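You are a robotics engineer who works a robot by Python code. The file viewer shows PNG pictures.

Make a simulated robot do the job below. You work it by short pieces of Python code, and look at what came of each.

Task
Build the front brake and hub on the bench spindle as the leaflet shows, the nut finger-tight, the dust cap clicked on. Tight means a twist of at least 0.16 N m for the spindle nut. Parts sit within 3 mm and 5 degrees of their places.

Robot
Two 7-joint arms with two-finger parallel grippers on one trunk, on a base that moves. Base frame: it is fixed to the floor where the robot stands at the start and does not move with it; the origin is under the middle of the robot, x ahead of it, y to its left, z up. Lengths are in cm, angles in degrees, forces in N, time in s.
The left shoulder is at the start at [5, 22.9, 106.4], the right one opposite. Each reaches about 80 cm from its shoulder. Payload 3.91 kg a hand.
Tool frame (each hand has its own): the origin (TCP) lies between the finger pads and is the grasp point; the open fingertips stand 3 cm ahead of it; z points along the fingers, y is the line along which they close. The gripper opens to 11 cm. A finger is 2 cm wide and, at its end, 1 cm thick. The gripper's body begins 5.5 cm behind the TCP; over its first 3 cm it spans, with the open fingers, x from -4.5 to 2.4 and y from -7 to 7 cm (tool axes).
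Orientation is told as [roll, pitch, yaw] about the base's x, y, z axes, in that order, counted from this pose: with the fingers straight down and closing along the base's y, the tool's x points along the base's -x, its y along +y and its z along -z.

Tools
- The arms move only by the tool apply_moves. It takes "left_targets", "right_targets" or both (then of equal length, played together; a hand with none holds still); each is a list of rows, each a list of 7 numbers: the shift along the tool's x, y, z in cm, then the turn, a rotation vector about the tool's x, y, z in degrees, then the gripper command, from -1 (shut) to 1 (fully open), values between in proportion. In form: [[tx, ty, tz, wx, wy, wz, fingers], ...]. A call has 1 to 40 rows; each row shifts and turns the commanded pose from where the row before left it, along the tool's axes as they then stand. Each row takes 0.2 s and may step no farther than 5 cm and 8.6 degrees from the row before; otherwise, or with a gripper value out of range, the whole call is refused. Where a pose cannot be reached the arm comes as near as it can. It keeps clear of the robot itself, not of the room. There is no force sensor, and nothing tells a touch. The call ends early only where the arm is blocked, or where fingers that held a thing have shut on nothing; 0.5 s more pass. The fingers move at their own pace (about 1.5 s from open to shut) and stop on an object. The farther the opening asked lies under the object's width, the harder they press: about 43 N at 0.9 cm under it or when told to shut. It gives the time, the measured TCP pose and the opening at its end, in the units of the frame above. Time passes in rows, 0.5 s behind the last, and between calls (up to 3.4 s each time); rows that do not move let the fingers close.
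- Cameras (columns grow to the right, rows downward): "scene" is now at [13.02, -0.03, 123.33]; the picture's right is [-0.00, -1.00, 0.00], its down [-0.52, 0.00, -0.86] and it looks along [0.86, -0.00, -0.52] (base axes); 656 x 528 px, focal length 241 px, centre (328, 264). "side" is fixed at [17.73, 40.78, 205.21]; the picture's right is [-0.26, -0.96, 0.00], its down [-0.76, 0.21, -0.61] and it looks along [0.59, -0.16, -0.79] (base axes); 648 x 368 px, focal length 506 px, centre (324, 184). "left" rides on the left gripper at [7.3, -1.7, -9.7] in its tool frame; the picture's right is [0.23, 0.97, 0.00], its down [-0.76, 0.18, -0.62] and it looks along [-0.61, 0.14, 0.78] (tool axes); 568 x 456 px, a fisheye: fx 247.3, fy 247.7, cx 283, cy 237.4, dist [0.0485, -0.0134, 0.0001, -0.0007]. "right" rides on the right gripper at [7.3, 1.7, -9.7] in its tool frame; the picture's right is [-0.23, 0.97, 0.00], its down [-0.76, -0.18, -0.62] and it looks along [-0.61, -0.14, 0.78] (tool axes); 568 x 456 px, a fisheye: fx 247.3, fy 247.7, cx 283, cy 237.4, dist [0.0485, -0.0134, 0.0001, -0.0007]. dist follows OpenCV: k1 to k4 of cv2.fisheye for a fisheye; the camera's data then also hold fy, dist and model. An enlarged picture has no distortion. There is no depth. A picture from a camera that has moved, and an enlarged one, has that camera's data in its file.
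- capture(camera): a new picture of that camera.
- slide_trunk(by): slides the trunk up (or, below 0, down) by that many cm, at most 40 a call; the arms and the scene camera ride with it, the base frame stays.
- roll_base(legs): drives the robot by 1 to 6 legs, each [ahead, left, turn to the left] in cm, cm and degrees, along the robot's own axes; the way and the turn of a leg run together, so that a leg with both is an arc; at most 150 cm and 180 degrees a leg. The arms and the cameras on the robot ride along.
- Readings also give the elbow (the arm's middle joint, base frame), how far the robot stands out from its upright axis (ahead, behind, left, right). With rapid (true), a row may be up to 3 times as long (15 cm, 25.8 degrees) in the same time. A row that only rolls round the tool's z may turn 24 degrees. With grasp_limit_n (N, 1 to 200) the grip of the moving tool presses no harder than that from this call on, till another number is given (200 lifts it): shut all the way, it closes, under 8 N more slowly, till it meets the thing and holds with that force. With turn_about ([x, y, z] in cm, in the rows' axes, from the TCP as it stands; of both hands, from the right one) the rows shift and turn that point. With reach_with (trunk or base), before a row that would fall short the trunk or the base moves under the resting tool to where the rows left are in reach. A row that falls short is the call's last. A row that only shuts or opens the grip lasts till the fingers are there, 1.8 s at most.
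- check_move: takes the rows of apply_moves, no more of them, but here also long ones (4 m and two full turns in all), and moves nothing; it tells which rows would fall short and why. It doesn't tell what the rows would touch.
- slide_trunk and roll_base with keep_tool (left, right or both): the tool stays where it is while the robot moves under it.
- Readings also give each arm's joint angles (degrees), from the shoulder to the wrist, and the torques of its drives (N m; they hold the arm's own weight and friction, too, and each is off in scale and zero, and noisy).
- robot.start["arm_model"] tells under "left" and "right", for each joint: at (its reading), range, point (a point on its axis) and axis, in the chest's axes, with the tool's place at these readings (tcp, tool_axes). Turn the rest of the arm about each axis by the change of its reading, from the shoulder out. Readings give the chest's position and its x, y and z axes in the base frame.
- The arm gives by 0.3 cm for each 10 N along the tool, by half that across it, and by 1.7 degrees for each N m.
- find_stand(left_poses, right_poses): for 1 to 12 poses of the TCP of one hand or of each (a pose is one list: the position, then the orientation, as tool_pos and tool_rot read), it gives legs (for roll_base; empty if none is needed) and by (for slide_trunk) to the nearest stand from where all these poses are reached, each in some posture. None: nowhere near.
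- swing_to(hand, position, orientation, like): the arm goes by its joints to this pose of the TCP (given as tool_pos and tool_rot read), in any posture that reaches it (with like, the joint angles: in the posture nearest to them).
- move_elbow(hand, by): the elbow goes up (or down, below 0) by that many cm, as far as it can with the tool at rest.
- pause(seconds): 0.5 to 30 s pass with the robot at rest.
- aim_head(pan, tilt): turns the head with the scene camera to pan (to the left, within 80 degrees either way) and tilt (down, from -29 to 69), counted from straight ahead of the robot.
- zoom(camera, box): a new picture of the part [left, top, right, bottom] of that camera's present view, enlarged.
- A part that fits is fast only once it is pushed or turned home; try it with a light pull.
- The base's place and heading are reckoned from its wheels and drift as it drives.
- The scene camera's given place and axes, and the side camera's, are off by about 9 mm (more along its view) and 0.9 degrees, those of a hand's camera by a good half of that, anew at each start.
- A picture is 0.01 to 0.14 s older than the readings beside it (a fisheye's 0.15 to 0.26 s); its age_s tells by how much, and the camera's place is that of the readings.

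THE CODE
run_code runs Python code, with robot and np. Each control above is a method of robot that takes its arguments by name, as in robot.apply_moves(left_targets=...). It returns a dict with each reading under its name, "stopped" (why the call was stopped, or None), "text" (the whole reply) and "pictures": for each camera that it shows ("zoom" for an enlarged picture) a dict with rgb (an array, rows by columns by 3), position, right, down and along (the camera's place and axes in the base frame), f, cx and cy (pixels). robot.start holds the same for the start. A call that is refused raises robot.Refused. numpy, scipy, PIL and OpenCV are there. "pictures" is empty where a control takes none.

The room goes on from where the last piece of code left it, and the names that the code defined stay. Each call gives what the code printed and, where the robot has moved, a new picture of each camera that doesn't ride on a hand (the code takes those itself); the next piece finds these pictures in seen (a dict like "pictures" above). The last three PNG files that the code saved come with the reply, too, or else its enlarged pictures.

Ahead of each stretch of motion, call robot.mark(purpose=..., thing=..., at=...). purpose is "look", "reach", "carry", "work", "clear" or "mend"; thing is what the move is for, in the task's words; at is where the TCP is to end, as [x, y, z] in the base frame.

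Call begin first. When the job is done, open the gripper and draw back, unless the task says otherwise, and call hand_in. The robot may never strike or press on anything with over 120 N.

Request:
begin()

```text
The code runs in /workdir/runs/start0.
time: 0.0
left_tool_pos: [37.85, 17.38, 110.83]
left_tool_rot: [0.0, 0.0, 0.1]
left_grip_width: 11.01
left_joint angles: [112.5, 41.7, -73.3, 104.0, -63.8, 115.2, -109.2]
left_joint torques: [10.56, -2.16, 4.88, -2.89, 0.11, -0.12, -0.11]
left_elbow: [27.4, 42.14, 115.97]
right_tool_pos: [39.61, -12.89, 110.75]
right_tool_rot: [-0.1, 0.0, 0.1]
right_grip_width: 10.99
right_joint angles: [110.1, 32.5, -71.7, 98.1, -67.0, 115.2, -106.4]
right_joint torques: [11.26, -0.85, 6.06, -1.48, -0.13, 0.05, 0.01]
right_elbow: [30.22, -37.85, 116.37]
trunk travel left (down, up): [-28.4, 21.9]
robot x, y, heading: [0.1, 0.01, 0.1]
stands out: [44.1, 29.5, 48.8, 44.8]
chest position: [0.04, -0.01, 106.38]
chest axes: [[1.0, 0.0, 0.0], [0.0, 1.0, 0.0], [0.0, 0.0, 1.0]]
head pan, tilt: [-0.2, 31.0]
at 0 s; pictures: scene, side
```

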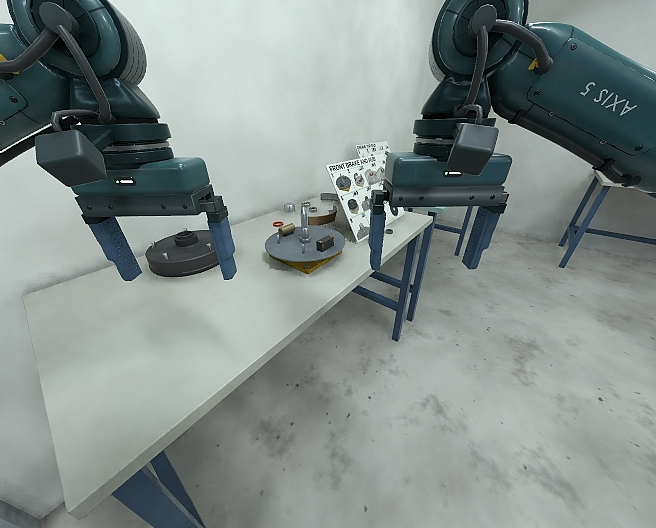

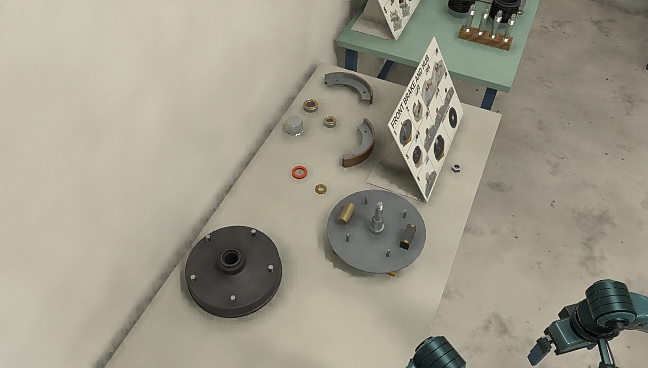

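```python
from PIL import Image
import cv2
def save(p,name):
    Image.fromarray(np.asarray(p['rgb']).astype(np.uint8)).save(name)
r=robot.zoom(camera='scene',box=[315,140,425,250]); save(r['pictures']['zoom'],'a.png'); print(r['text'])
r=robot.zoom(camera='side',box=[370,30,490,210]); save(r['pictures']['zoom'],'b.png'); print(r['text'])
r=robot.zoom(camera='side',box=[270,60,400,210]); save(r['pictures']['zoom'],'c.png'); print(r['text'])
print(robot.start.keys()); print(robot.start['arm_model'])
```

```text
4.80 times; it has an f, cx and cy of its own
2.04 times; it has an f, cx and cy of its own
2.45 times; it has an f, cx and cy of its own
dict_keys(['stopped', 'text', 'time', 'left_tool_pos', 'left_tool_rot', 'left_grip_width', 'left_joint angles', 'left_joint torques', 'left_elbow', 'right_tool_pos', 'right_tool_rot', 'right_grip_width', 'right_joint angles', 'right_joint torques', 'right_elbow', 'trunk travel left (down, up)', 'robot x, y, heading', 'stands out', 'chest position', 'chest axes', 'head pan, tilt', 'pictures', 'arm_model'])
{'left': {'at': [112.49, 41.71, -73.29, 103.96, -63.76, 115.16, -109.17], 'range': [[-66.0, 170.0], [-23.0, 147.0], [-147.0, 147.0], [2.0, 144.0], [-164.0, 164.0], [-115.0, 115.0], [-172.0, 172.0]], 'point': [[5.0, 16.46, 0.0], [5.0, 22.9, 0.0], [11.41, 29.09, 2.66], [27.34, 42.1, 9.87], [31.77, 34.84, 14.76], [37.86, 17.41, 23.44], [37.86, 17.41, 17.94]], 'axis': [[0.0, -1.0, 0.0], [-0.3825, 0.0, 0.9239], [-0.6898, -0.6653, -0.2856], [0.5431, -0.2147, -0.8117], [-0.2983, 0.8544, -0.4255], [0.9441, 0.3295, -0.0001], [0.0, 0.0004, 1.0]], 'slides': [False, False, False, False, False, False, False], 'tcp': [37.86, 17.4, 4.44], 'tool_axes': [[-1.0, -0.0012, 0.0], [-0.0012, 1.0, -0.0004], [0.0, -0.0004, -1.0]]}, 'right': {'at': [110.1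, 32.54, -71.66, 98.11, -67.0, 115.16, -106.42], 'range': [[-66.0, 170.0], [-23.0, 147.0], [-147.0, 147.0], [2.0, 144.0], [-164.0, 164.0], [-115.0, 115.0], [-172.0, 172.0]], 'point': [[5.0, -16.46, 0.0], [5.0, -22.9, 0.0], [12.36, -27.9, 2.69], [30.28, -37.97, 9.92], [34.41, -30.48, 14.71], [39.63, -12.77, 23.39], [39.63, -12.77, 17.89]], 'axis': [[0.0, -1.0, 0.0], [0.3437, 0.0, -0.9391], [0.7917, -0.5379, 0.2897], [-0.4852, -0.2652, 0.8332], [0.2559, 0.8681, 0.4253], [-0.9592, 0.2826, 0.0004], [-0.0004, 0.0002, -1.0]], 'slides': [False, False, False, False, False, False, False], 'tcp': [39.63, -12.77, 4.39], 'tool_axes': [[-1.0, 0.0, 0.0004], [0.0, 1.0, 0.0002], [-0.0004, 0.0002, -1.0]]}}
at 0 s; pictures: a.png, b.png, c.png
```

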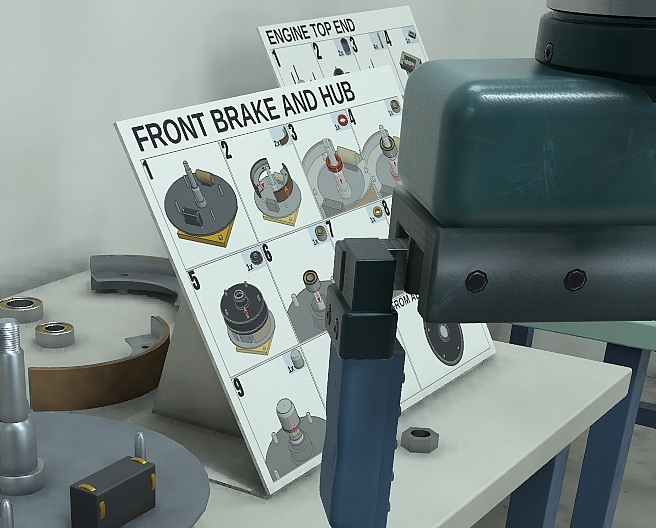

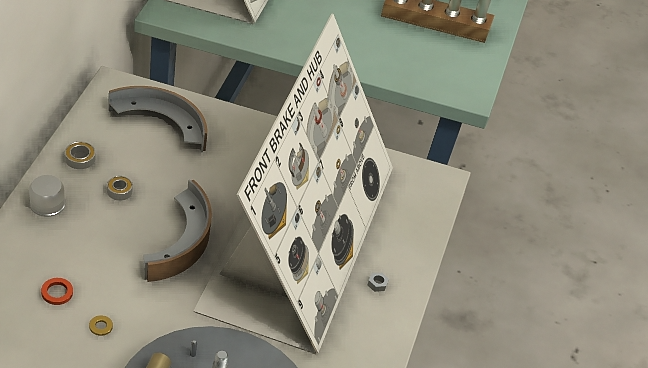

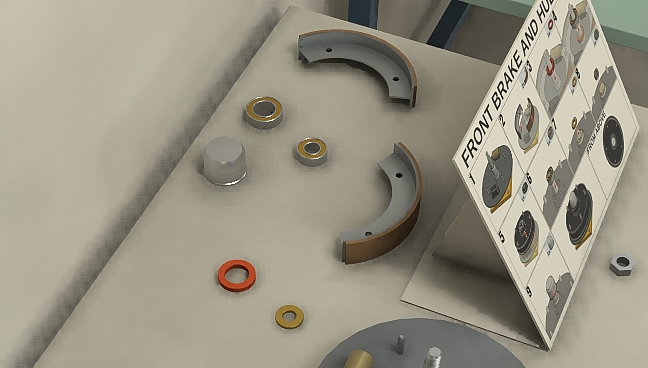

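```python
def Z(cam,box,name=None):
    r=robot.zoom(camera=cam,box=[float(b) for b in box]); p=r['pictures']['zoom']
    if name: save(p,name)
    return p
S0=robot.start['pictures']
print({k:v for k,v in S0['scene'].items() if k!='rgb'})
print({k:v for k,v in S0['side'].items() if k!='rgb'})
p=Z('scene',[322,150,392,206],'a.png'); print({k:v for k,v in p.items() if k!='rgb'},p['rgb'].shape)
p=Z('side',[380,70,490,132],'b.png')
p=Z('side',[380,125,490,187],'c.png')
```

```text
{'position': array([ 1.3020e+01, -3.0000e-02,  1.2333e+02]), 'right': array([-0.0027, -1.    ,  0.    ]), 'down': array([-0.5156,  0.0014, -0.8568]), 'along': array([ 0.8568, -0.0023, -0.5156]), 'f': 240.7, 'cx': 328.0, 'cy': 264.0, 'age_s': 0.094}
{'position': array([ 17.73,  40.78, 205.21]), 'right': array([-0.2648, -0.9643,  0.    ]), 'down': array([-0.7641,  0.2098, -0.61  ]), 'along': array([ 0.5882, -0.1615, -0.7924]), 'f': 505.5, 'cx': 324.0, 'cy': 184.0, 'age_s': 0.089}
{'position': array([ 1.3020e+01, -3.0000e-02,  1.2333e+02]), 'right': array([-0.0027, -1.    ,  0.    ]), 'down': array([-0.5156,  0.0014, -0.8568]), 'along': array([ 0.8568, -0.0023, -0.5156]), 'f': 2255.6, 'cx': 56.2, 'cy': 1069.9, 'age_s': 0.094} (528, 656, 3)
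at 0 s; pictures: a.png, b.png, c.png
```

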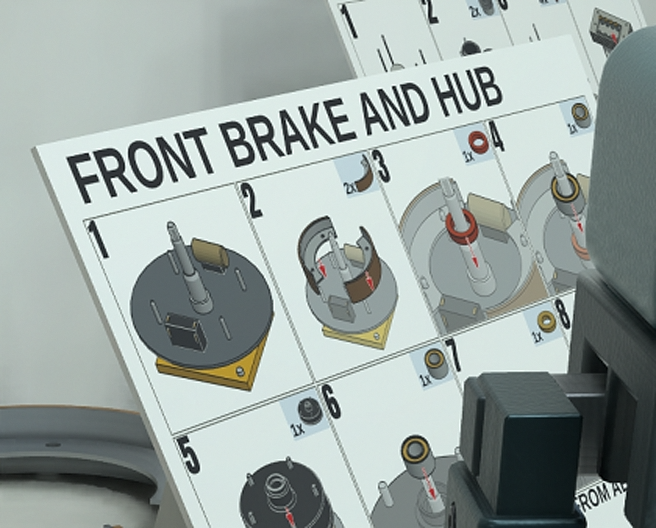

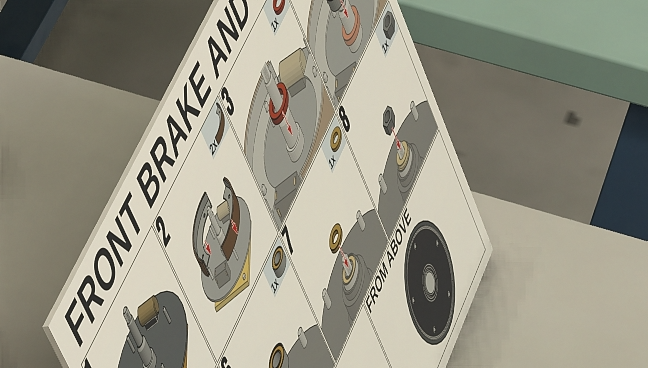

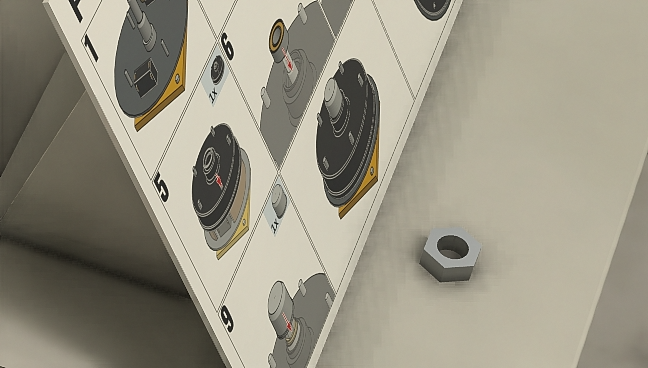

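```python
A1=Z('scene',[255,190,355,280],'a.png')
A2=Z('side',[310,180,450,285],'b.png')
A3=Z('scene',[135,205,235,290],'c.png')
for p in (A1,A2,A3): print(p['f'],p['cx'],p['cy'],p['rgb'].shape)
```

```text
1412.1 462.9 434.1 (528, 656, 3)
1771.8 127.7 14.0 (368, 648, 3)
1495.1 1216.3 366.5 (528, 656, 3)
at 0 s; pictures: a.png, b.png, c.png
```

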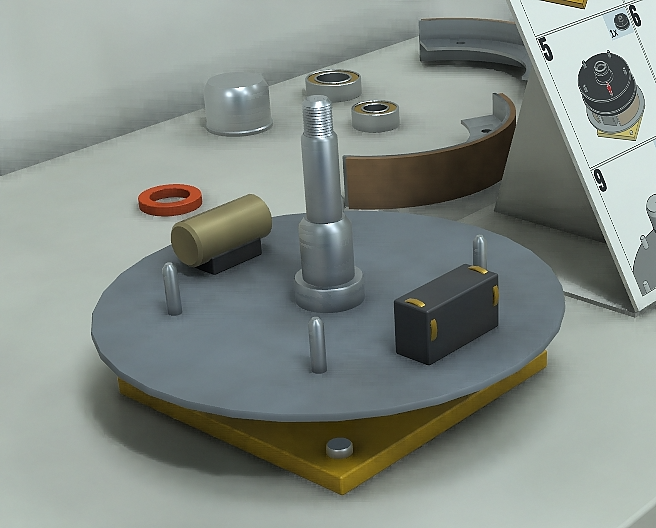

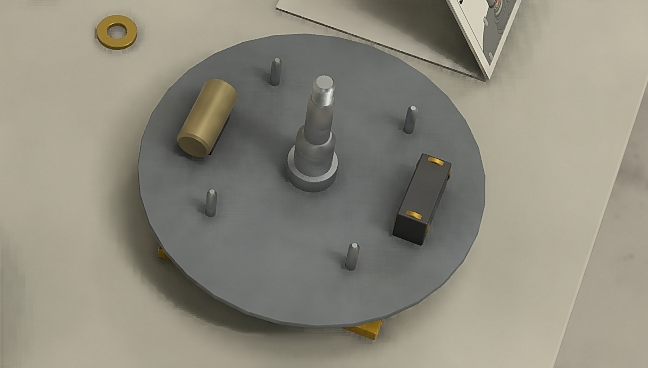

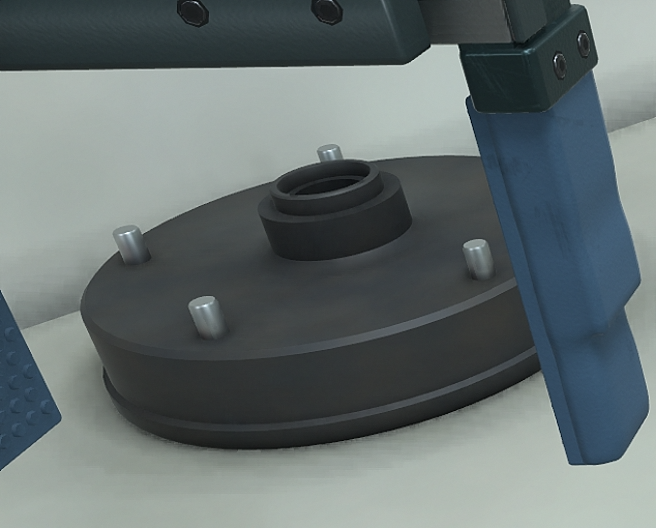

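```python
def ray(p,u,v):
    if 'dist' in p and p.get('dist') is not None:
        K=np.array([[p['f'],0,p['cx']],[0,p.get('fy',p['f']),p['cy']],[0,0,1]],float)
        xy=cv2.fisheye.undistortPoints(np.array([[[u,v]]],float),K,np.array(p['dist'],float))[0,0]
        x,y=xy
    else:
        x=(u-p['cx'])/p['f']; y=(v-p['cy'])/p['f']
    d=np.array(p['right'])*x+np.array(p['down'])*y+np.array(p['along'])
    return np.array(p['position'],float),d/np.linalg.norm(d)
def tri(*obs):
    A=np.zeros((3,3));b=np.zeros(3);R=[]
    for p,u,v in obs:
        o,d=ray(p,u,v);M=np.eye(3)-np.outer(d,d);A+=M;b+=M@o;R.append((o,M))
    X=np.linalg.solve(A,b)
    return X,[round(float(np.linalg.norm(M@(X-o))),2) for o,M in R]
def onz(p,u,v,z):
    o,d=ray(p,u,v);return o+d*(z-o[2])/d[2]
def proj(p,X):
    X=np.atleast_2d(X)-np.array(p['position'])
    c=np.stack([X@np.array(p['right']),X@np.array(p['down']),X@np.array(p['along'])],1)
    if 'dist' in p and p.get('dist') is not None:
        r=np.hypot(c[:,0],c[:,1]);th=np.arctan2(r,c[:,2]);k=p['dist']
        td=th*(1+k[0]*th**2+k[1]*th**4+k[2]*th**6+k[3]*th**8)
        return np.stack([p['cx']+p['f']*td*c[:,0]/r,p['cy']+p.get('fy',p['f'])*td*c[:,1]/r],1)
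    return np.stack([p['cx']+p['f']*c[:,0]/c[:,2],p['cy']+p['f']*c[:,1]/c[:,2]],1)
np.set_printoptions(precision=2,suppress=True,linewidth=160)
A4=Z('side',[270,60,400,210])
A5=Z('side',[175,215,295,325],'a.png')
for n,a,b in [('tip',(A1,317,100),(A2,323,81)),('pinNL',(A1,169,263),(A2,212,191)),('pinNR',(A1,316,318),(A2,354,244)),('pinFR',(A1,479,236),(A2,413,107)),
  ('seal',(A1,170,195),(A4,237,272)),('bigb',(A1,333,78),(A4,264,107)),('smallb',(A1,375,108),(A4,311,147)),('cap',(A1,236,80),(A4,223,149))]:
    print(n,*tri(a,b))
```

```text
tip [ 86.04   7.38 100.05] [0.11, 0.11]
pinNL [84.31 15.91 91.41] [0.0, 0.0]
pinNR [77.06  7.22 91.63] [0.02, 0.02]
pinFR [87.24 -1.21 91.78] [0.08, 0.08]
seal [115.07  22.    83.36] [0.11, 0.11]
bigb [142.36  11.51  84.17] [0.18, 0.18]
smallb [132.99   7.22  84.32] [0.08, 0.08]
cap [133.6   19.25  86.59] [0.04, 0.04]
at 0 s; pictures: a.png
```

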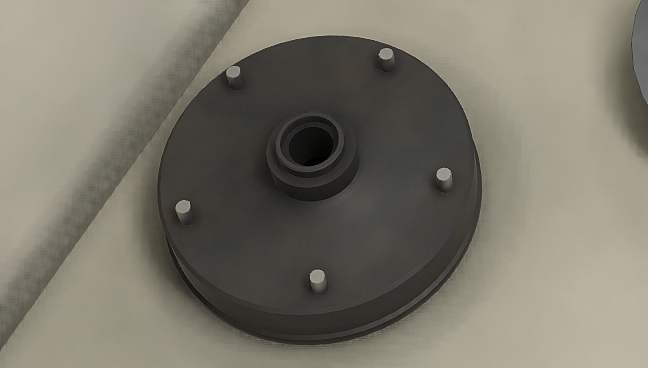

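```python
zt=82.7
sd=S0['side'];sc=S0['scene']
print('corner FR',tri((sc,434,217),(sd,501,114)))
for n,(p,u,v) in dict(cFR=(sd,501,114),cFL=(sd,322,63),edgeR=(sd,432,335),edgeL=(sd,108,365),cNR=(sc,73,515),cNL=(sc,22,295),nut=(sd,456,169),wash=(sd,321,189),lf1=(sd,428,203),lf2=(sd,366,183),sh1=(sd,360,150),sh2=(sd,350,90)).items():
    print(n,onz(p,u,v,zt))
print('drum',tri((A3,324,178),(A5,310,141)))
print('leaflet top near',tri((sc,325.5,165.5),(sd,387.5,126)))
def plan(p,z,x0,x1,y0,y1,s=8):
    xs=np.arange(x1,x0,-1/s);ys=np.arange(y1,y0,-1/s)
    X,Y=np.meshgrid(xs,ys,indexing='ij');P=np.stack([X.ravel(),Y.ravel(),np.full(X.size,z)],1)
    uv=proj(p,P).reshape(len(xs),len(ys),2).astype(np.float32)
    return cv2.remap(np.asarray(p['rgb']).astype(np.uint8),uv[...,0]-0.5,uv[...,1]-0.5,cv2.INTER_CUBIC)
im=plan(sd,zt,0,180,-70,90,5)
for x in range(0,181,20):
    cv2.line(im,(0,(180-x)*5),(im.shape[1],(180-x)*5),(255,0,0),1);cv2.putText(im,str(x),(2,(180-x)*5-2),0,0.4,(255,255,0))
for y in range(-60,91,20):
    cv2.line(im,((90-y)*5,0),((90-y)*5,im.shape[0]),(255,0,0),1);cv2.putText(im,str(y),((90-y)*5+2,12),0,0.4,(255,255,0))
Image.fromarray(im).save('a.png')
```

```text
corner FR (array([120.62, -49.74,  84.09]), [0.13, 0.13])
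cFR [121.79 -50.63  82.7 ]
cFL [164.08   1.38  82.7 ]
edgeR [55.86  2.46 82.7 ]
edgeL [69.57 80.25 82.7 ]
cNR [22.3  30.49 82.7 ]
cNL [64.55 82.35 82.7 ]
nut [103.44 -25.6   82.7 ]
wash [107.06  17.2   82.7 ]
lf1 [ 93.61 -12.11  82.7 ]
lf2 [105.64   3.3   82.7 ]
sh1 [118.94   0.95  82.7 ]
sh2 [147.04  -4.35  82.7 ]
drum (array([85.87, 46.83, 91.19]), [0.03, 0.03])
leaflet top near (array([102.7 ,   0.41, 109.57]), [0.22, 0.22])
at 0 s; pictures: a.png
```

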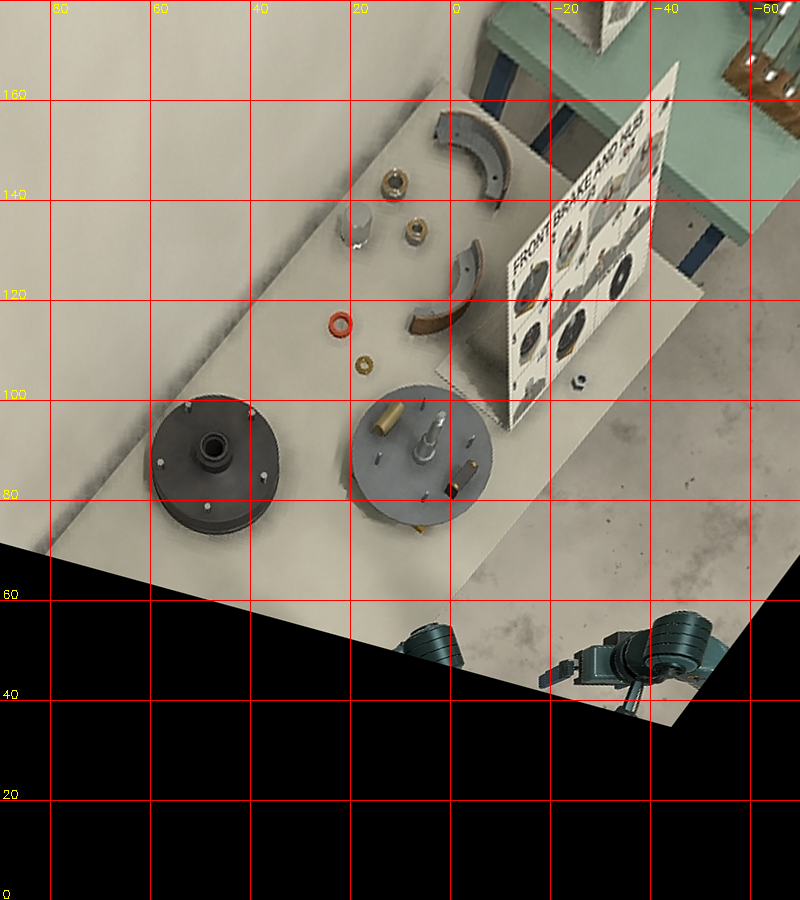

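```python
def C(cam,name=None):
    r=robot.capture(camera=cam);p=r['pictures'][cam]
    if name: save(p,name)
    return p
L0=C('left','a.png');R0=C('right','b.png')
print({k:v for k,v in L0.items() if k!='rgb'})
for nm,kw in dict(bigb=dict(right_poses=[[142.4,11.5,86,0,0,50]]),spin=dict(right_poses=[[86,7.4,100,0,0,50]]),seal=dict(right_poses=[[115,22,86,0,0,50]]),sh2=dict(right_poses=[[147,-4,86,0,0,50]]),drum=dict(left_poses=[[86,46.8,92,0,0,50]]),
   bigb45=dict(right_poses=[[142.4,11.5,86,0,-45,50]]),cap=dict(right_poses=[[133.6,19.2,86,0,0,50]]),capL=dict(left_poses=[[133.6,19.2,86,0,0,50]])).items():
    try:
        r=robot.find_stand(**kw);print(nm,r['text'])
    except Exception as e: print(nm,e)
```

```text
{'position': array([ 30.57,  15.68, 120.63]), 'right': array([-0.23,  0.97, -0.  ]), 'down': array([0.76, 0.18, 0.62]), 'along': array([ 0.61,  0.14, -0.78]), 'f': 247.3, 'cx': 283.0, 'cy': 237.4, 'fy': 247.7, 'dist': array([ 0.05, -0.01,  0.  , -0.  ]), 'model': 'fisheye', 'age_s': 0.187}
bigb legs: None
by: None
spin legs: [[37.5, -7.5, 0.0], [0.0, 0.0, 30.0]]
by: 0.0
seal legs: [[52.5, -22.5, 0.0], [0.0, 0.0, 90.0]]
by: 0.0
sh2 legs: [[82.5, -45.0, 0.0], [0.0, 0.0, 90.0]]
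by: 0.0
drum legs: [[37.5, -7.5, 0.0], [0.0, 0.0, -30.0]]
by: 0.0
bigb45 legs: [[75.0, -37.5, 0.0], [0.0, 0.0, 90.0]]
by: 0.0
cap legs: None
by: None
capL legs: [[82.5, -37.5, 0.0], [0.0, 0.0, -30.0]]
by: -10.0
at 0 s; pictures: scene, side, a.png, b.png
```

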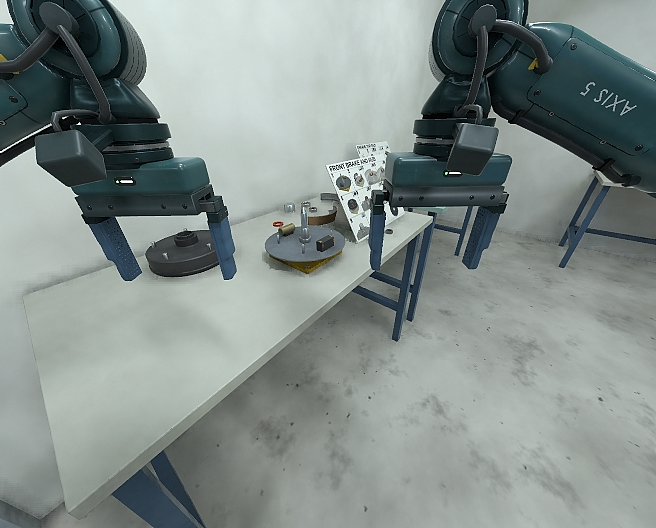

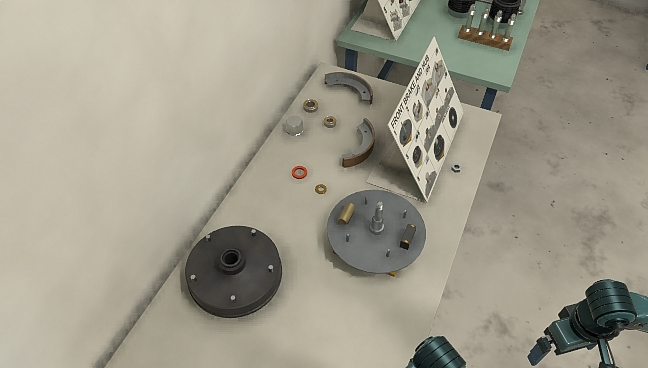

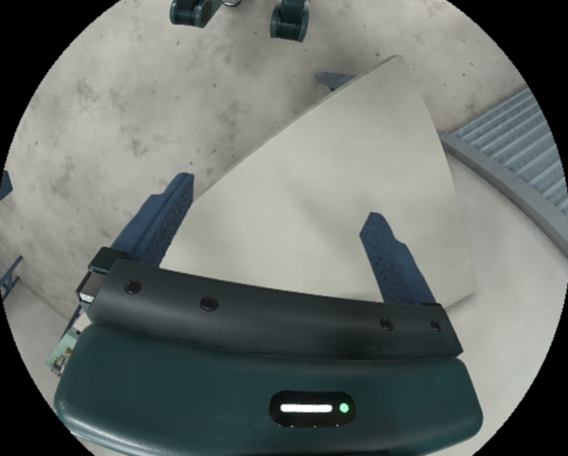

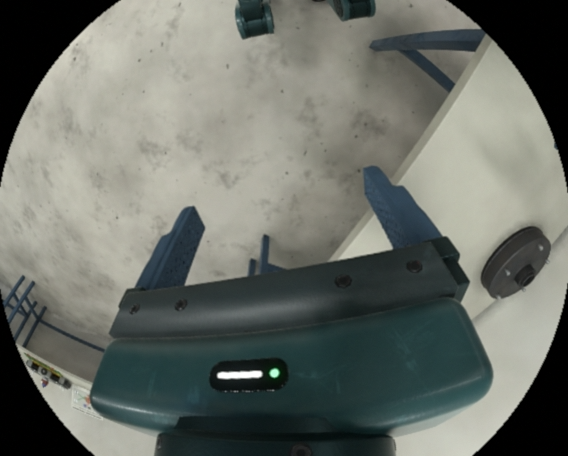

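```python
B1=Z('side',[305,112,413,173],'a.png')
B2=Z('side',[298,58,406,119],'b.png')
B3=Z('side',[262,88,370,149],'c.png')
for p,uv in ((L0,(195,14)),(L0,(290,25)),(R0,(255,22)),(R0,(355,8))): print(onz(p,*uv,5))
r=robot.check_move(right_targets=[[0,-10,5,0,0,0,1]]);print(r)
```

```text
[ 12.58 -26.38   5.  ]
[11.68 14.19  5.  ]
[  9.52 -17.56   5.  ]
[10.74 24.41  5.  ]
{'stopped': None, 'text': 'every row is in reach', 'every row is in reach': '', 'pictures': {}}
at 0 s; pictures: scene, side, a.png, b.png, c.png
```

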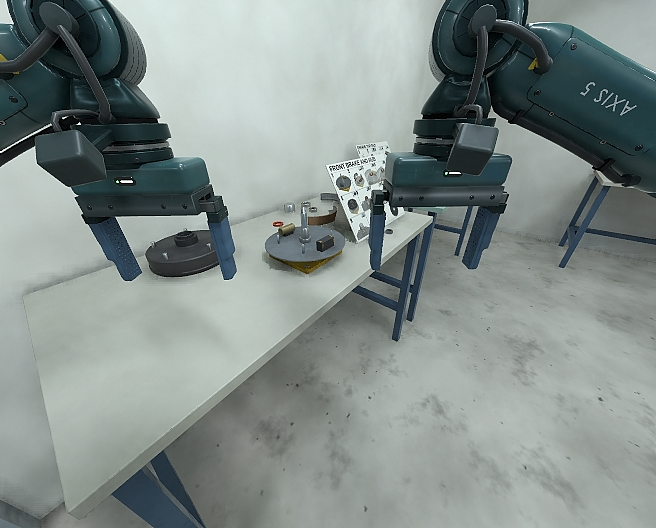

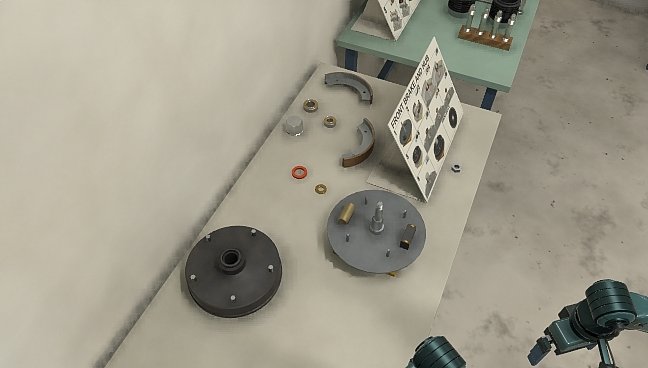

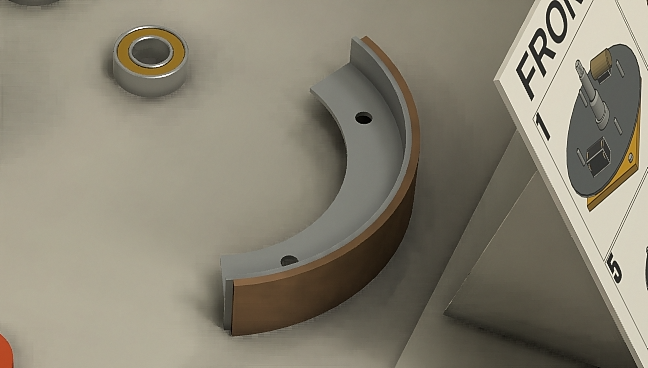

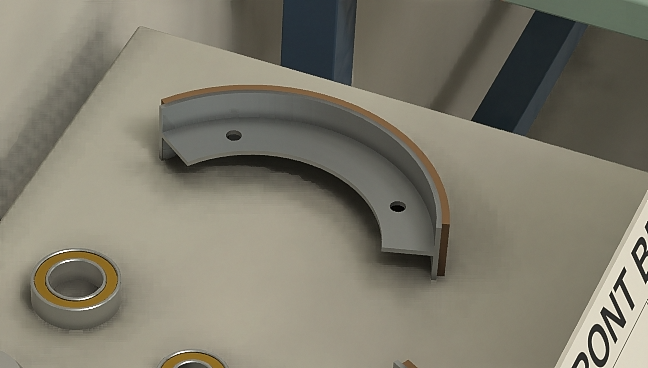

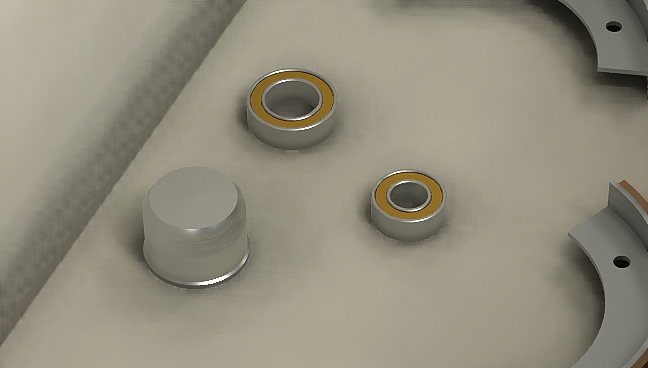

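```python
D1=Z('scene',[262,190,371,278])
D2=Z('side',[318,185,426,246]); D2b=Z('side',[322,218,430,279])
D3=Z('side',[265,150,373,211],'b.png')
D4=Z('side',[400,140,508,201])
D5=Z('scene',[320,150,429,238])
D6=Z('side',[180,222,288,283]);D6b=Z('side',[180,262,288,323])
D7=Z('side',[380,28,488,89]);D8=Z('side',[380,85,488,146]);D9=Z('side',[350,150,458,211])
def crop(p,box,s=4,name='a.png',grid=10,pts=None):
    l,t,r_,b=[int(v) for v in box]
    im=np.asarray(p['rgb']).astype(np.uint8)
    pad=400;im=np.pad(im,((pad,pad),(pad,pad),(0,0)))[t+pad:b+pad,l+pad:r_+pad]
    im=cv2.resize(im,None,fx=s,fy=s,interpolation=cv2.INTER_CUBIC)
    if grid:
        for x in range((l//grid+1)*grid,r_,grid):
            cv2.line(im,(int((x-l)*s),0),(int((x-l)*s),7),(255,255,0),1)
            if (x//grid)%2==0: cv2.putText(im,str(x),(int((x-l)*s)-12,20),0,0.4,(255,255,0))
        for y in range((t//grid+1)*grid,b,grid):
            cv2.line(im,(0,int((y-t)*s)),(7,int((y-t)*s)),(255,255,0),1)
            if (y//grid)%2==0: cv2.putText(im,str(y),(9,int((y-t)*s)+4),0,0.4,(255,255,0))
    if pts is not None:
        cols=[(255,0,0),(0,255,0),(0,200,255),(255,0,255),(255,255,0)]
        for i,P in enumerate(pts):
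            for u,v in np.atleast_2d(P):
                if abs(u)<5000 and abs(v)<5000: cv2.circle(im,(int(round(((u-l)*s-0.5)*16)),int(round(((v-t)*s-0.5)*16))),14,cols[i%5],-1,cv2.LINE_AA,4)
    if name: Image.fromarray(im).save(name)
    return im
crop(D1,[200,80,360,330],4,'a.png');
print(D1['f'],D1['cx'],D1['cy'])
```

```text
1444.2 397.0 444.0
at 0 s; pictures: b.png, a.png
```

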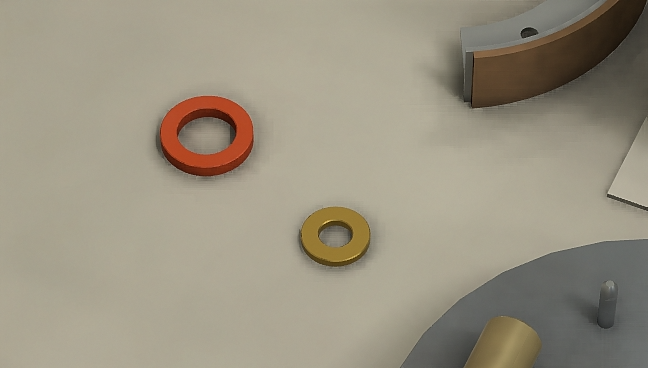

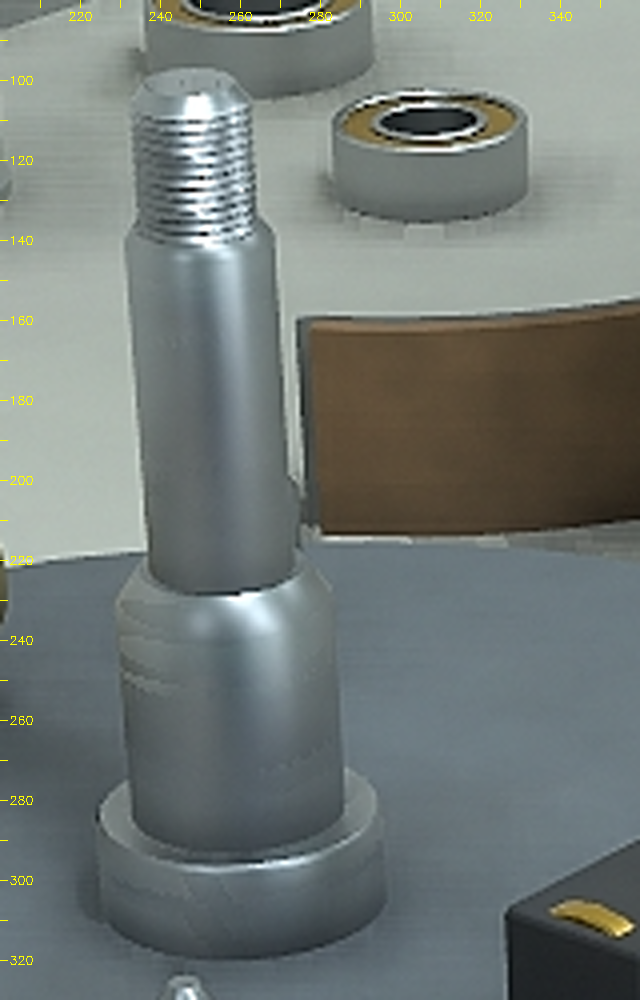

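```python
Fv=np.array([0.632,0.775,0]);Fv/=np.linalg.norm(Fv);Lv=np.array([-Fv[1],Fv[0],0]);O=np.array([86.04,7.38,0])
def FL(X): X=np.array(X)-O;return np.array([X@Fv,X@Lv,X[2]])
def axz(p,u,v,xy):
    o,d=ray(p,u,v);t=((np.array(xy[:2])-o[:2])@d[:2])/(d[:2]@d[:2]);return o+t*d
for n,uv in dict(tip=(248,100),thr0=(248,105),thr1=(250,136.5),seatTop=(255.5,221),seat1=(256,231),collar=(259,283.5),plate=(260.5,304)).items(): print(n,axz(D1,*uv,O))
# shoe
a=tri((D1,278,161),(B1,233,285));b=tri((D1,280,213),(B1,232,335));print(a,b)
zt=b[0][2];h=a[0][2]
def circ(P):
    P=np.array(P)[:,:2];A=np.c_[2*P,np.ones(len(P))];s=np.linalg.lstsq(A,(P**2).sum(1),rcond=None)[0];return s[:2],np.sqrt(s[2]+s[:2]@s[:2])
print('sh1 outer',circ([FL(onz(B1,u,v,h)) for u,v in [(233,285),(330,257),(400,194),(420,135),(405,78),(367,36)]]))
print('sh1 holes',[FL(onz(B1,u,v,(zt+h)/2+0.2)) for u,v in [(289,262),(364,118)]])
print('sh2 outer',circ([FL(onz(B2,u,v,h)) for u,v in [(162,99),(245,85),(330,97),(400,137),(440,187),(450,224)]]))
print('sh2 holes',[FL(onz(B2,u,v,(zt+h)/2+0.2)) for u,v in [(234,135),(398,206)]])
def dia(p,a,b,z): A=onz(p,*a,z);B=onz(p,*b,z);return FL((A+B)/2),np.linalg.norm(A-B)
print('big',dia(B3,(247,99),(337,99),84.2),dia(B3,(265,99),(320,99),84.2))
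print('small',dia(B3,(371,195),(446,195),84.2),dia(B3,(390,195),(428,195),84.2))
print('cap',dia(B3,(142,209),(247,209),86),dia(B3,(143,249),(251,249),82.8))
print('seal',dia(D3,(160,131),(254,131),83.4),dia(D3,(177,131),(237,131),83.4))
print('wash',dia(D3,(301,234),(371,234),83),dia(D3,(318,234),(353,234),83))
print('drum boss',dia(A5,(266,148),(357,148),90.3),dia(A5,(275,141),(345,141),91.2),dia(A5,(157,175),(472,175),88.3))
for n,(s_,d_) in dict(TL=((325.5,165.5),(387.5,126)),TR=((383,153.7),(434.5,36)),BL=((357.5,243),(428,203)),BR=((404.5,213),(463.5,112))).items(): 
    X,e=tri((sc,*s_),(sd,*d_));print(n,FL(X),e)
```

```text
tip [ 86.03   7.46 100.12]
thr0 [86.03  7.47 99.86]
thr1 [86.03  7.46 98.17]
seatTop [86.04  7.41 93.45]
seat1 [86.04  7.41 92.87]
collar [86.04  7.4  89.76]
plate [86.04  7.38 88.51]
(array([113.05,   8.3 ,  87.03]), [0.0, 0.0]) (array([112.95,   8.29,  83.08]), [0.03, 0.03])
sh1 outer (array([ 23.2 , -30.14]), np.float64(11.122478996891465))
sh1 holes [array([ 16.24, -24.4 ,  85.25]), array([ 16.35, -35.61,  85.25])]
sh2 outer (array([ 30.35, -46.88]), np.float64(11.331638525562527))
sh2 holes [array([ 34.62, -54.83,  85.25]), array([ 23.51, -52.99,  85.25])]
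big (array([ 38.53, -40.91,  84.2 ]), np.float64(5.156836037056687)) (array([ 38.51, -40.92,  84.2 ]), np.float64(3.1513998004235177))
small (array([ 29.37, -36.56,  84.2 ]), np.float64(4.181420020730673)) (array([ 29.35, -36.57,  84.2 ]), np.float64(2.1185861438368674))
cap (array([ 38.96, -29.2 ,  86.  ]), np.float64(5.744309547861155)) (array([ 38.99, -29.24,  82.8 ]), np.float64(5.999850756311201))
seal (array([ 29.51, -13.06,  83.4 ]), np.float64(4.855096622905375)) (array([ 29.51, -13.06,  83.4 ]), np.float64(3.0989978444076822))
wash (array([20.83, -9.94, 83.  ]), np.float64(3.533239931693951)) (array([20.85, -9.93, 83.  ]), np.float64(1.7666199658469792))
drum boss (array([30.42, 25.14, 90.3 ]), np.float64(7.000849608251285)) (array([30.46, 25.04, 91.2 ]), np.float64(5.3584088519087905)) (array([29.84, 26.25, 88.3 ]), np.float64(24.38659186788917))
TL [  5.13 -17.32 109.57] [0.22, 0.22]
TR [  4.8  -58.98 109.79] [0.39, 0.39]
BL [-10.35 -16.64  84.58] [0.14, 0.14]
BR [-10.4  -57.51  84.97] [0.15, 0.15]
at 0 s; pictures: none, as the robot has not moved
```

```python
p=Z('side',[345,130,453,191]);E1=p
im=np.clip((np.asarray(p['rgb']).astype(float)/255)**0.6*300-40,0,255).astype(np.uint8)
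p=Z('scene',[305,170,385,234]);E2=p
im2=np.clip((np.asarray(p['rgb']).astype(float)/255)**0.6*300-40,0,255).astype(np.uint8)
Image.fromarray(im).save('a.png');Image.fromarray(im2).save('b.png')
E3=Z('side',[400,228,648,368],'c.png')
```

```text
at 0 s; pictures: a.png, b.png, c.png
```

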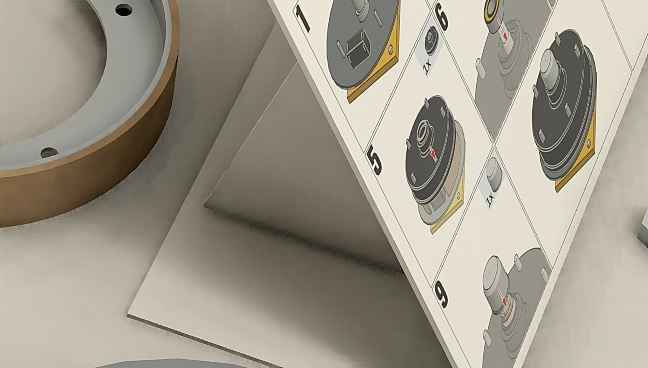

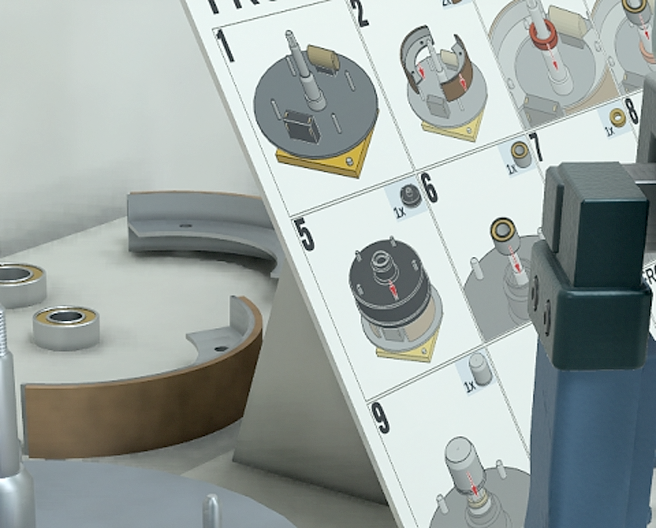

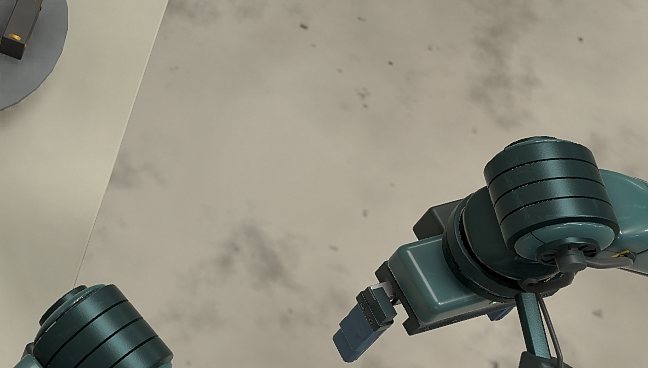

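```python
X,e=tri((E1,204,206),(E2,232,461));print('wedge foot',FL(X),e);Lw=FL(X)[1]
def onL(p,u,v,Lc):
    o,d=ray(p,u,v);t=(Lc-(o-O)@Lv)/(d@Lv);return FL(o+t*d)
print('wedge edge',onL(E1,296,62,Lw),onL(E2,283,258,Lw))
print('foot corner',FL(onz(E1,127,316,83.2)))
print('nut',FL(onz(sd,456,167,84.4)))
# robot features
for n,(a,b) in dict(w6near=((485,17),(572,262)),tipL=((376,268),(348,361))).items(): print(n,tri((sc,*a),(E3,*b)))
from scipy.spatial.transform import Rotation as Rot
from scipy.optimize import least_squares,minimize
AM=robot.start['arm_model']
def rv(a,deg):
    a=np.array(a,float);a/=np.linalg.norm(a);t=np.radians(deg);K=np.array([[0,-a[2],a[1]],[a[2],0,-a[0]],[-a[1],a[0],0]])
    return np.eye(3)+np.sin(t)*K+(1-np.cos(t))*K@K
def fk(h,q):
    m=AM[h];R=np.eye(3);t=np.zeros(3);pts=[];axs=[]
    for i in range(7):
        p=np.array(m['point'][i]);a=np.array(m['axis'][i]);pts.append(R@p+t);axs.append(R@a)
        Ri=rv(a,q[i]-m['at'][i]);t=t+R@(p-Ri@p);R=R@Ri
    return R@np.array(m['tcp'])+t,R@np.array(m['tool_axes']).T,np.array(pts),np.array(axs)
for h in ('right','left'):
    a=fk(h,[0]*7);print(a[0]);print(a[1]);print(np.c_[a[2],a[3]])
G1=Z('scene',[340,0,656,280],'a.png')
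G2=Z('scene',[0,0,330,290],'b.png')
```

```text
wedge foot [  7.99 -25.63  83.64] [0.04, 0.04]
wedge edge [  4.37 -25.63  96.33] [  5.02 -25.63  95.  ]
foot corner [  9.14 -17.59  83.2 ]
nut [-14.39 -33.61  84.4 ]
w6near (array([ 34.96, -10.91, 129.36]), [0.49, 0.49])
tipL (array([ 37.37,  -5.82, 108.11]), [0.0, 0.0])
[  5.   -22.91 -79.99]
[[-1.  0.  0.]
 [ 0.  1. -0.]
 [-0. -0. -1.]]
[[  5.   -16.46   0.     0.    -1.     0.  ]
 [  5.   -22.9    0.    -1.     0.    -0.  ]
 [  5.   -22.9   -9.3   -0.     0.    -1.  ]
 [  7.   -22.9  -30.99   0.    -1.     0.  ]
 [  5.   -22.9  -40.59   0.    -0.    -1.  ]
 [  4.99 -22.91 -60.99  -0.    -1.     0.  ]
 [  4.99 -22.9  -66.49   0.    -0.    -1.  ]]
[  5.    22.88 -80.01]
[[-1. -0. -0.]
 [-0.  1. -0.]
 [ 0. -0. -1.]]
[[  5.    16.46   0.     0.    -1.     0.  ]
 [  5.    22.9    0.     1.     0.    -0.  ]
 [  5.01  22.9   -9.3   -0.     0.     1.  ]
 [  7.    22.89 -31.     0.    -1.     0.  ]
 [  5.    22.9  -40.61   0.     0.     1.  ]
 [  5.    22.89 -61.01   0.    -1.     0.  ]
 [  5.    22.89 -66.51   0.     0.     1.  ]]
at 0 s; pictures: a.png, b.png
```

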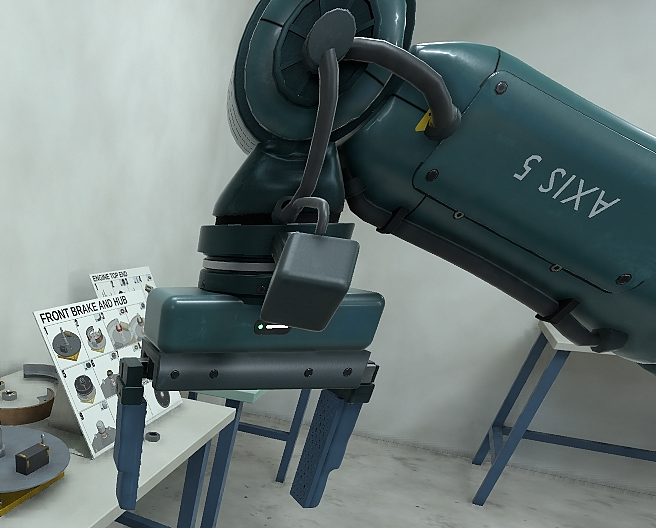

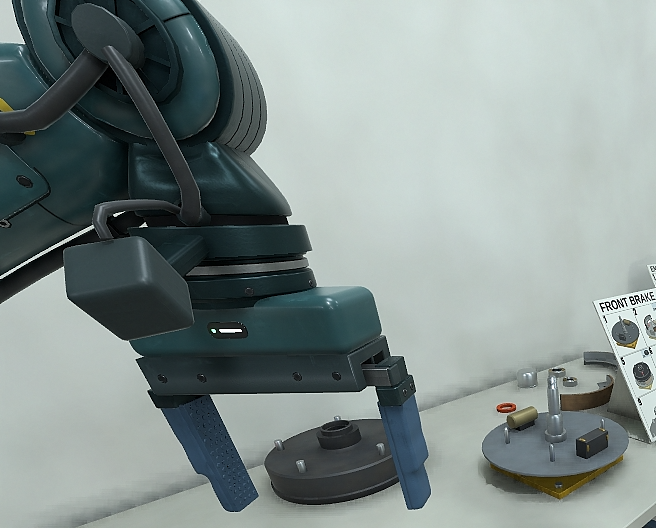

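```python
def Rx(a): return rv([1,0,0],a)
def Ry(a): return rv([0,1,0],a)
def Rz(a): return rv([0,0,1],a)
def RT(phi,tau): return Rz(phi)@Ry(-tau)@np.diag([1.,-1,-1])   # camera on the far/top side
SH=np.array([5,-22.9,0.]);LIM=np.array(AM['right']['range'])
def fkr(q):
    R=Ry(-q[0])@Rx(-q[1])@Rz(-q[2]);E=SH+R@[2,0,-31];U=SH+R@[0,0,-27];R=R@Ry(-q[3]);W=E+R@[-2,0,-30];F0=E+R@[-2,0,-4]
    R5=R@Rz(-q[4]);R=R5@Ry(-q[5])@Rz(-q[6])@np.diag([-1.,1,-1]);return W+19*R[:,2],R,E,W,U,F0,R5[:,1]
def wrap(a): return (np.array(a)+180)%360-180
def ikr(P,R,sw):
    # chest frame; sw=0 elbow up, positive = elbow outward(right)
    W=P-19*R[:,2];v=W-SH;d=np.linalg.norm(v);a=np.hypot(2,31);b=np.hypot(2,30)
    c=(d*d-a*a-b*b)/(2*a*b)
    if abs(c)>=1: return []
    q4=np.degrees(np.arccos(c)+np.arctan2(2,31)+np.arctan2(2,30))
    e0=np.array([2,0,-31.]);w0=e0+Ry(-q4)@[-2,0,-30];u0=w0/np.linalg.norm(w0);n0=e0-(e0@u0)*u0;n0/=np.linalg.norm(n0)
    u=v/d;up=np.array([0,0,1.])-u[2]*u;up/=np.linalg.norm(up);out=np.cross(u,up);s=np.radians(sw);n=np.cos(s)*up+np.sin(s)*out
    Rs=np.c_[u,n,np.cross(u,n)]@np.c_[u0,n0,np.cross(u0,n0)].T
    x=np.degrees(np.arcsin(np.clip(-Rs[1,2],-1,1)));y=np.degrees(np.arctan2(Rs[0,2],Rs[2,2]));z=np.degrees(np.arctan2(Rs[1,0],Rs[1,1]))
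    Rw=(Rs@Ry(-q4)).T@R@np.diag([-1.,1,-1])
    bb=np.degrees(np.arccos(np.clip(Rw[2,2],-1,1)));aa=np.degrees(np.arctan2(Rw[1,2],Rw[0,2]));cc=np.degrees(np.arctan2(Rw[2,1],-Rw[2,0]))
    out_=[]
    for s3 in ((y,x,z),(y+180,180-x,z+180)):
        for w3 in ((aa,bb,cc),(aa+180,-bb,cc+180)):
            q=np.r_[wrap(-np.array(s3)),q4,wrap(-np.array(w3))]
            if np.all(q>=LIM[:,0]-0.3) and np.all(q<=LIM[:,1]+0.3): out_.append(q)
    return out_
def swivel(q):
    P,R,E,W,*_=fkr(q);u=(W-SH)/np.linalg.norm(W-SH);up=np.array([0,0,1.])-u[2]*u;up/=np.linalg.norm(up);out=np.cross(u,up)
    return np.degrees(np.arctan2((E-SH)@out,(E-SH)@up))
q0=np.array(robot.start['right_joint angles']);P,R,*_=fkr(q0);print(P,swivel(q0),ikr(P,R,swivel(q0)))
def prism(X,poly,l0,l1):
    poly=np.array(poly,float);p=X[:,[0,2]];d=np.full(len(X),1e9);ins=np.ones(len(X),bool)
    for i in range(len(poly)):
        a,b=poly[i],poly[(i+1)%len(poly)];e=b-a;t=np.clip((p-a)@e/(e@e),0,1);d=np.minimum(d,np.linalg.norm(p-a-t[:,None]*e,axis=1));ins&=(e[0]*(p-a)[:,1]-e[1]*(p-a)[:,0])>=0
    d[ins]=0;dl=np.maximum(0,np.maximum(l0-X[:,1],X[:,1]-l1));return np.hypot(d,dl)
def dleaf(X): return np.minimum(prism(X,[(-11.2,83.2),(-10.4,83),(5.6,109.5),(4.9,110)],-59,-16.8),prism(X,[(-10,83),(8.2,83),(2.4,104.5)],-50.5,-25.4))
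HP=np.array([[x,y,z] for x in (-4.5,2.5) for y in (-6,0,6) for z in (-5.5,-10.5)]+[[x,y,z] for x,z in ((6,-11),(9.5,-8.5),(11.3,-11),(8,-13.5)) for y in (-0.7,4.2)])
def spheres(q):
    P,R,E,W,U,F0,a6=fkr(q);S=[];r=[]
    for t in np.linspace(0,1,7): S.append(SH+(U-SH)*t);r.append(6)
    S.append(E);r.append(6.5)
    for t in np.linspace(0,0.85,8): S.append(F0+(W-F0)*t);r.append(5.3)
    for s in(-1,1): S.append(W+s*1.5*a6);r.append(4.8)
    S.append(P-13*R[:,2]);r.append(4.3)
    return np.vstack([S,P+HP@R.T]),np.r_[r,np.zeros(len(HP))]
def toC(st,P,R): Rc=Rz(st[2]);return Rc.T@(np.array(P,float)-[st[0],st[1],st[3]]),Rc.T@R
def clear(st,q):
    S,r=spheres(q);X=S@Rz(st[2]).T+[st[0],st[1],st[3]];return (dleaf(X)-r).min()
def scan(st,P,R,step=10):
    Pc,Rc=toC(st,P,R);o=[]
    for sw in range(-60,151,step):
        for q in ikr(Pc,Rc,sw):
            if q[5]>0: o.append((sw,clear(st,q),np.minimum(q-LIM[:,0],LIM[:,1]-q).min(),q))
    return o
def tipP(c,phi,tau,a=2.0): R=RT(phi,tau);return np.array(c,float)-a*R[:,2],R
tasks={'sh1':((14,-30,84.5),90,0),'sh1b':((14,-30,84.5),-90,0),'sh1pl':((0,9.1,90),0,0),'sh1pr':((0,-9.1,90),0,0),'sh2':((28.7,-55.9,84.5),-10,20),'sh2p':((0,-9.1,90),0,20),
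'seal':((29.5,-13,84),20,33),'big':((38.5,-41,84.5),-10,33),'ringlo':((0,0,91),30,33),'ringhi':((0,0,104),30,33),'cap':((39,-29,85.5),0,25),'small':((29.4,-36.6,84.5),0,20),'wash':((20.8,-10,84),30,0),'nut':((-14.4,-33.6,84),90,0),'nutp':((0,0,102),50,0)}
def report(st):
    print('stand',st,'shoulder',Rz(st[2])@SH+[st[0],st[1],st[3]])
    for n,t in tasks.items():
        o=scan(st,*tipP(*t))
        print('  ',n,' '.join('%d:%.0f/%.0f'%a[:3] for a in o if a[1]>0))
report((-40,-20,50,124));report((-41,-15,40,126))
```

```text
[ 39.63 -12.76   4.37] 96.75931309849518 [array([ 110.1,   32.5,  -71.7,   98.1,  113. , -115.2,   73.6]), array([ 110.1,   32.5,  -71.7,   98.1,  -67. ,  115.2, -106.4])]
stand (-40, -20, 50, 124) shoulder [-19.24 -30.89 124.  ]
   sh1 -60:1/15 -50:2/11 -40:2/7 -30:2/2 -10:2/3 0:2/10 10:2/16 20:2/21 30:2/27 40:2/33 50:2/33 60:1/33
   sh1b -60:1/17 -50:2/11 -40:2/7 -30:2/2 -10:2/3 0:2/10 10:2/16 20:2/10 30:2/8 40:2/8 50:2/10 60:1/12
   sh1pl 40:14/3 50:13/12 60:10/21 70:8/31 80:5/41 90:2/36
   sh1pr 40:2/2 50:2/1 60:1/7
   sh2 -60:7/17 -50:8/15 -40:8/13 -30:8/12 -20:8/12 -20:8/5 -10:7/15 -10:7/16 0:7/20 0:7/30 10:6/6 10:6/44 20:5/45 30:4/45 40:3/29 50:2/19
   sh2p 50:2/-0 60:2/8 70:1/12
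   seal -60:2/16 -50:3/9 -40:3/2 50:6/5 60:5/23 70:3/25 80:0/23
   big -60:5/16 -50:7/11 -40:9/5 20:9/-0 30:8/0 50:5/21 60:3/42 70:1/39
   ringlo 50:7/4 60:5/11 70:2/17
   ringhi 40:10/3 50:10/9 60:10/9 60:10/3 70:10/9 80:10/9 90:7/9 100:3/9
   cap -60:5/20 -50:7/13 -40:9/6 50:8/9 60:5/33 70:3/55 80:1/49
   small -60:6/19 -50:7/14 -40:8/9 -30:9/5 -20:9/1 -10:9/3 0:9/8 10:8/13 20:8/19 30:7/26 40:6/37 50:5/52 60:4/21 70:1/9
   wash -60:6/12 -50:7/12 -40:7/4 50:8/6 60:7/20 70:5/37 80:3/48
   nut 
   nutp 50:10/7 50:10/0 60:10/17 60:10/6 70:10/29 80:10/30 90:8/26 100:4/17 110:0/9
stand (-41, -15, 40, 126) shoulder [-22.45 -29.33 126.  ]
   sh1 -60:0/16 -50:1/10 -40:2/4 0:2/2 10:2/5 20:2/6 30:2/7 40:2/7 50:1/2 60:0/10
   sh1b -60:0/16 -50:1/10 -40:2/4 0:2/2 10:2/5 20:2/6 30:2/7 40:2/7 50:1/2 60:0/10
   sh1pl 40:15/4 50:13/12 60:11/21 70:8/30 80:5/40 90:2/38
   sh1pr 60:1/10 70:0/22
   sh2 -60:5/13 -50:5/8 -40:6/2 40:2/18 50:1/46
   sh2p 50:2/0 60:2/9 70:2/15 80:1/15
   seal -60:2/13 -50:2/9 -40:2/1 50:4/11 60:3/26 70:2/28
   big -60:3/14 -50:5/7 -40:6/0 40:5/12 50:4/30 60:2/52 70:0/49
   ringlo 50:7/4 60:5/11 70:3/17 80:1/14
   ringhi 40:10/4 50:10/9 60:10/9 60:10/0 70:10/9 80:10/9 90:8/9 100:3/9
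   cap -60:4/18 -50:5/10 -40:7/2 40:7/7 50:6/21 60:4/36 70:2/49 80:0/49
   small -60:5/17 -50:6/11 -40:7/5 50:4/7 60:3/42 70:1/55
   wash -60:6/9 -50:6/11 -40:7/3 40:7/-0 50:6/11 60:6/24 70:4/37 80:2/50
   nut 100:2/0 110:2/0 120:2/0 130:2/0
   nutp 40:10/2 50:10/10 60:10/19 60:10/1 70:10/30 80:10/31 90:8/27 100:4/19
at 0 s; pictures: none, as the robot has not moved
```

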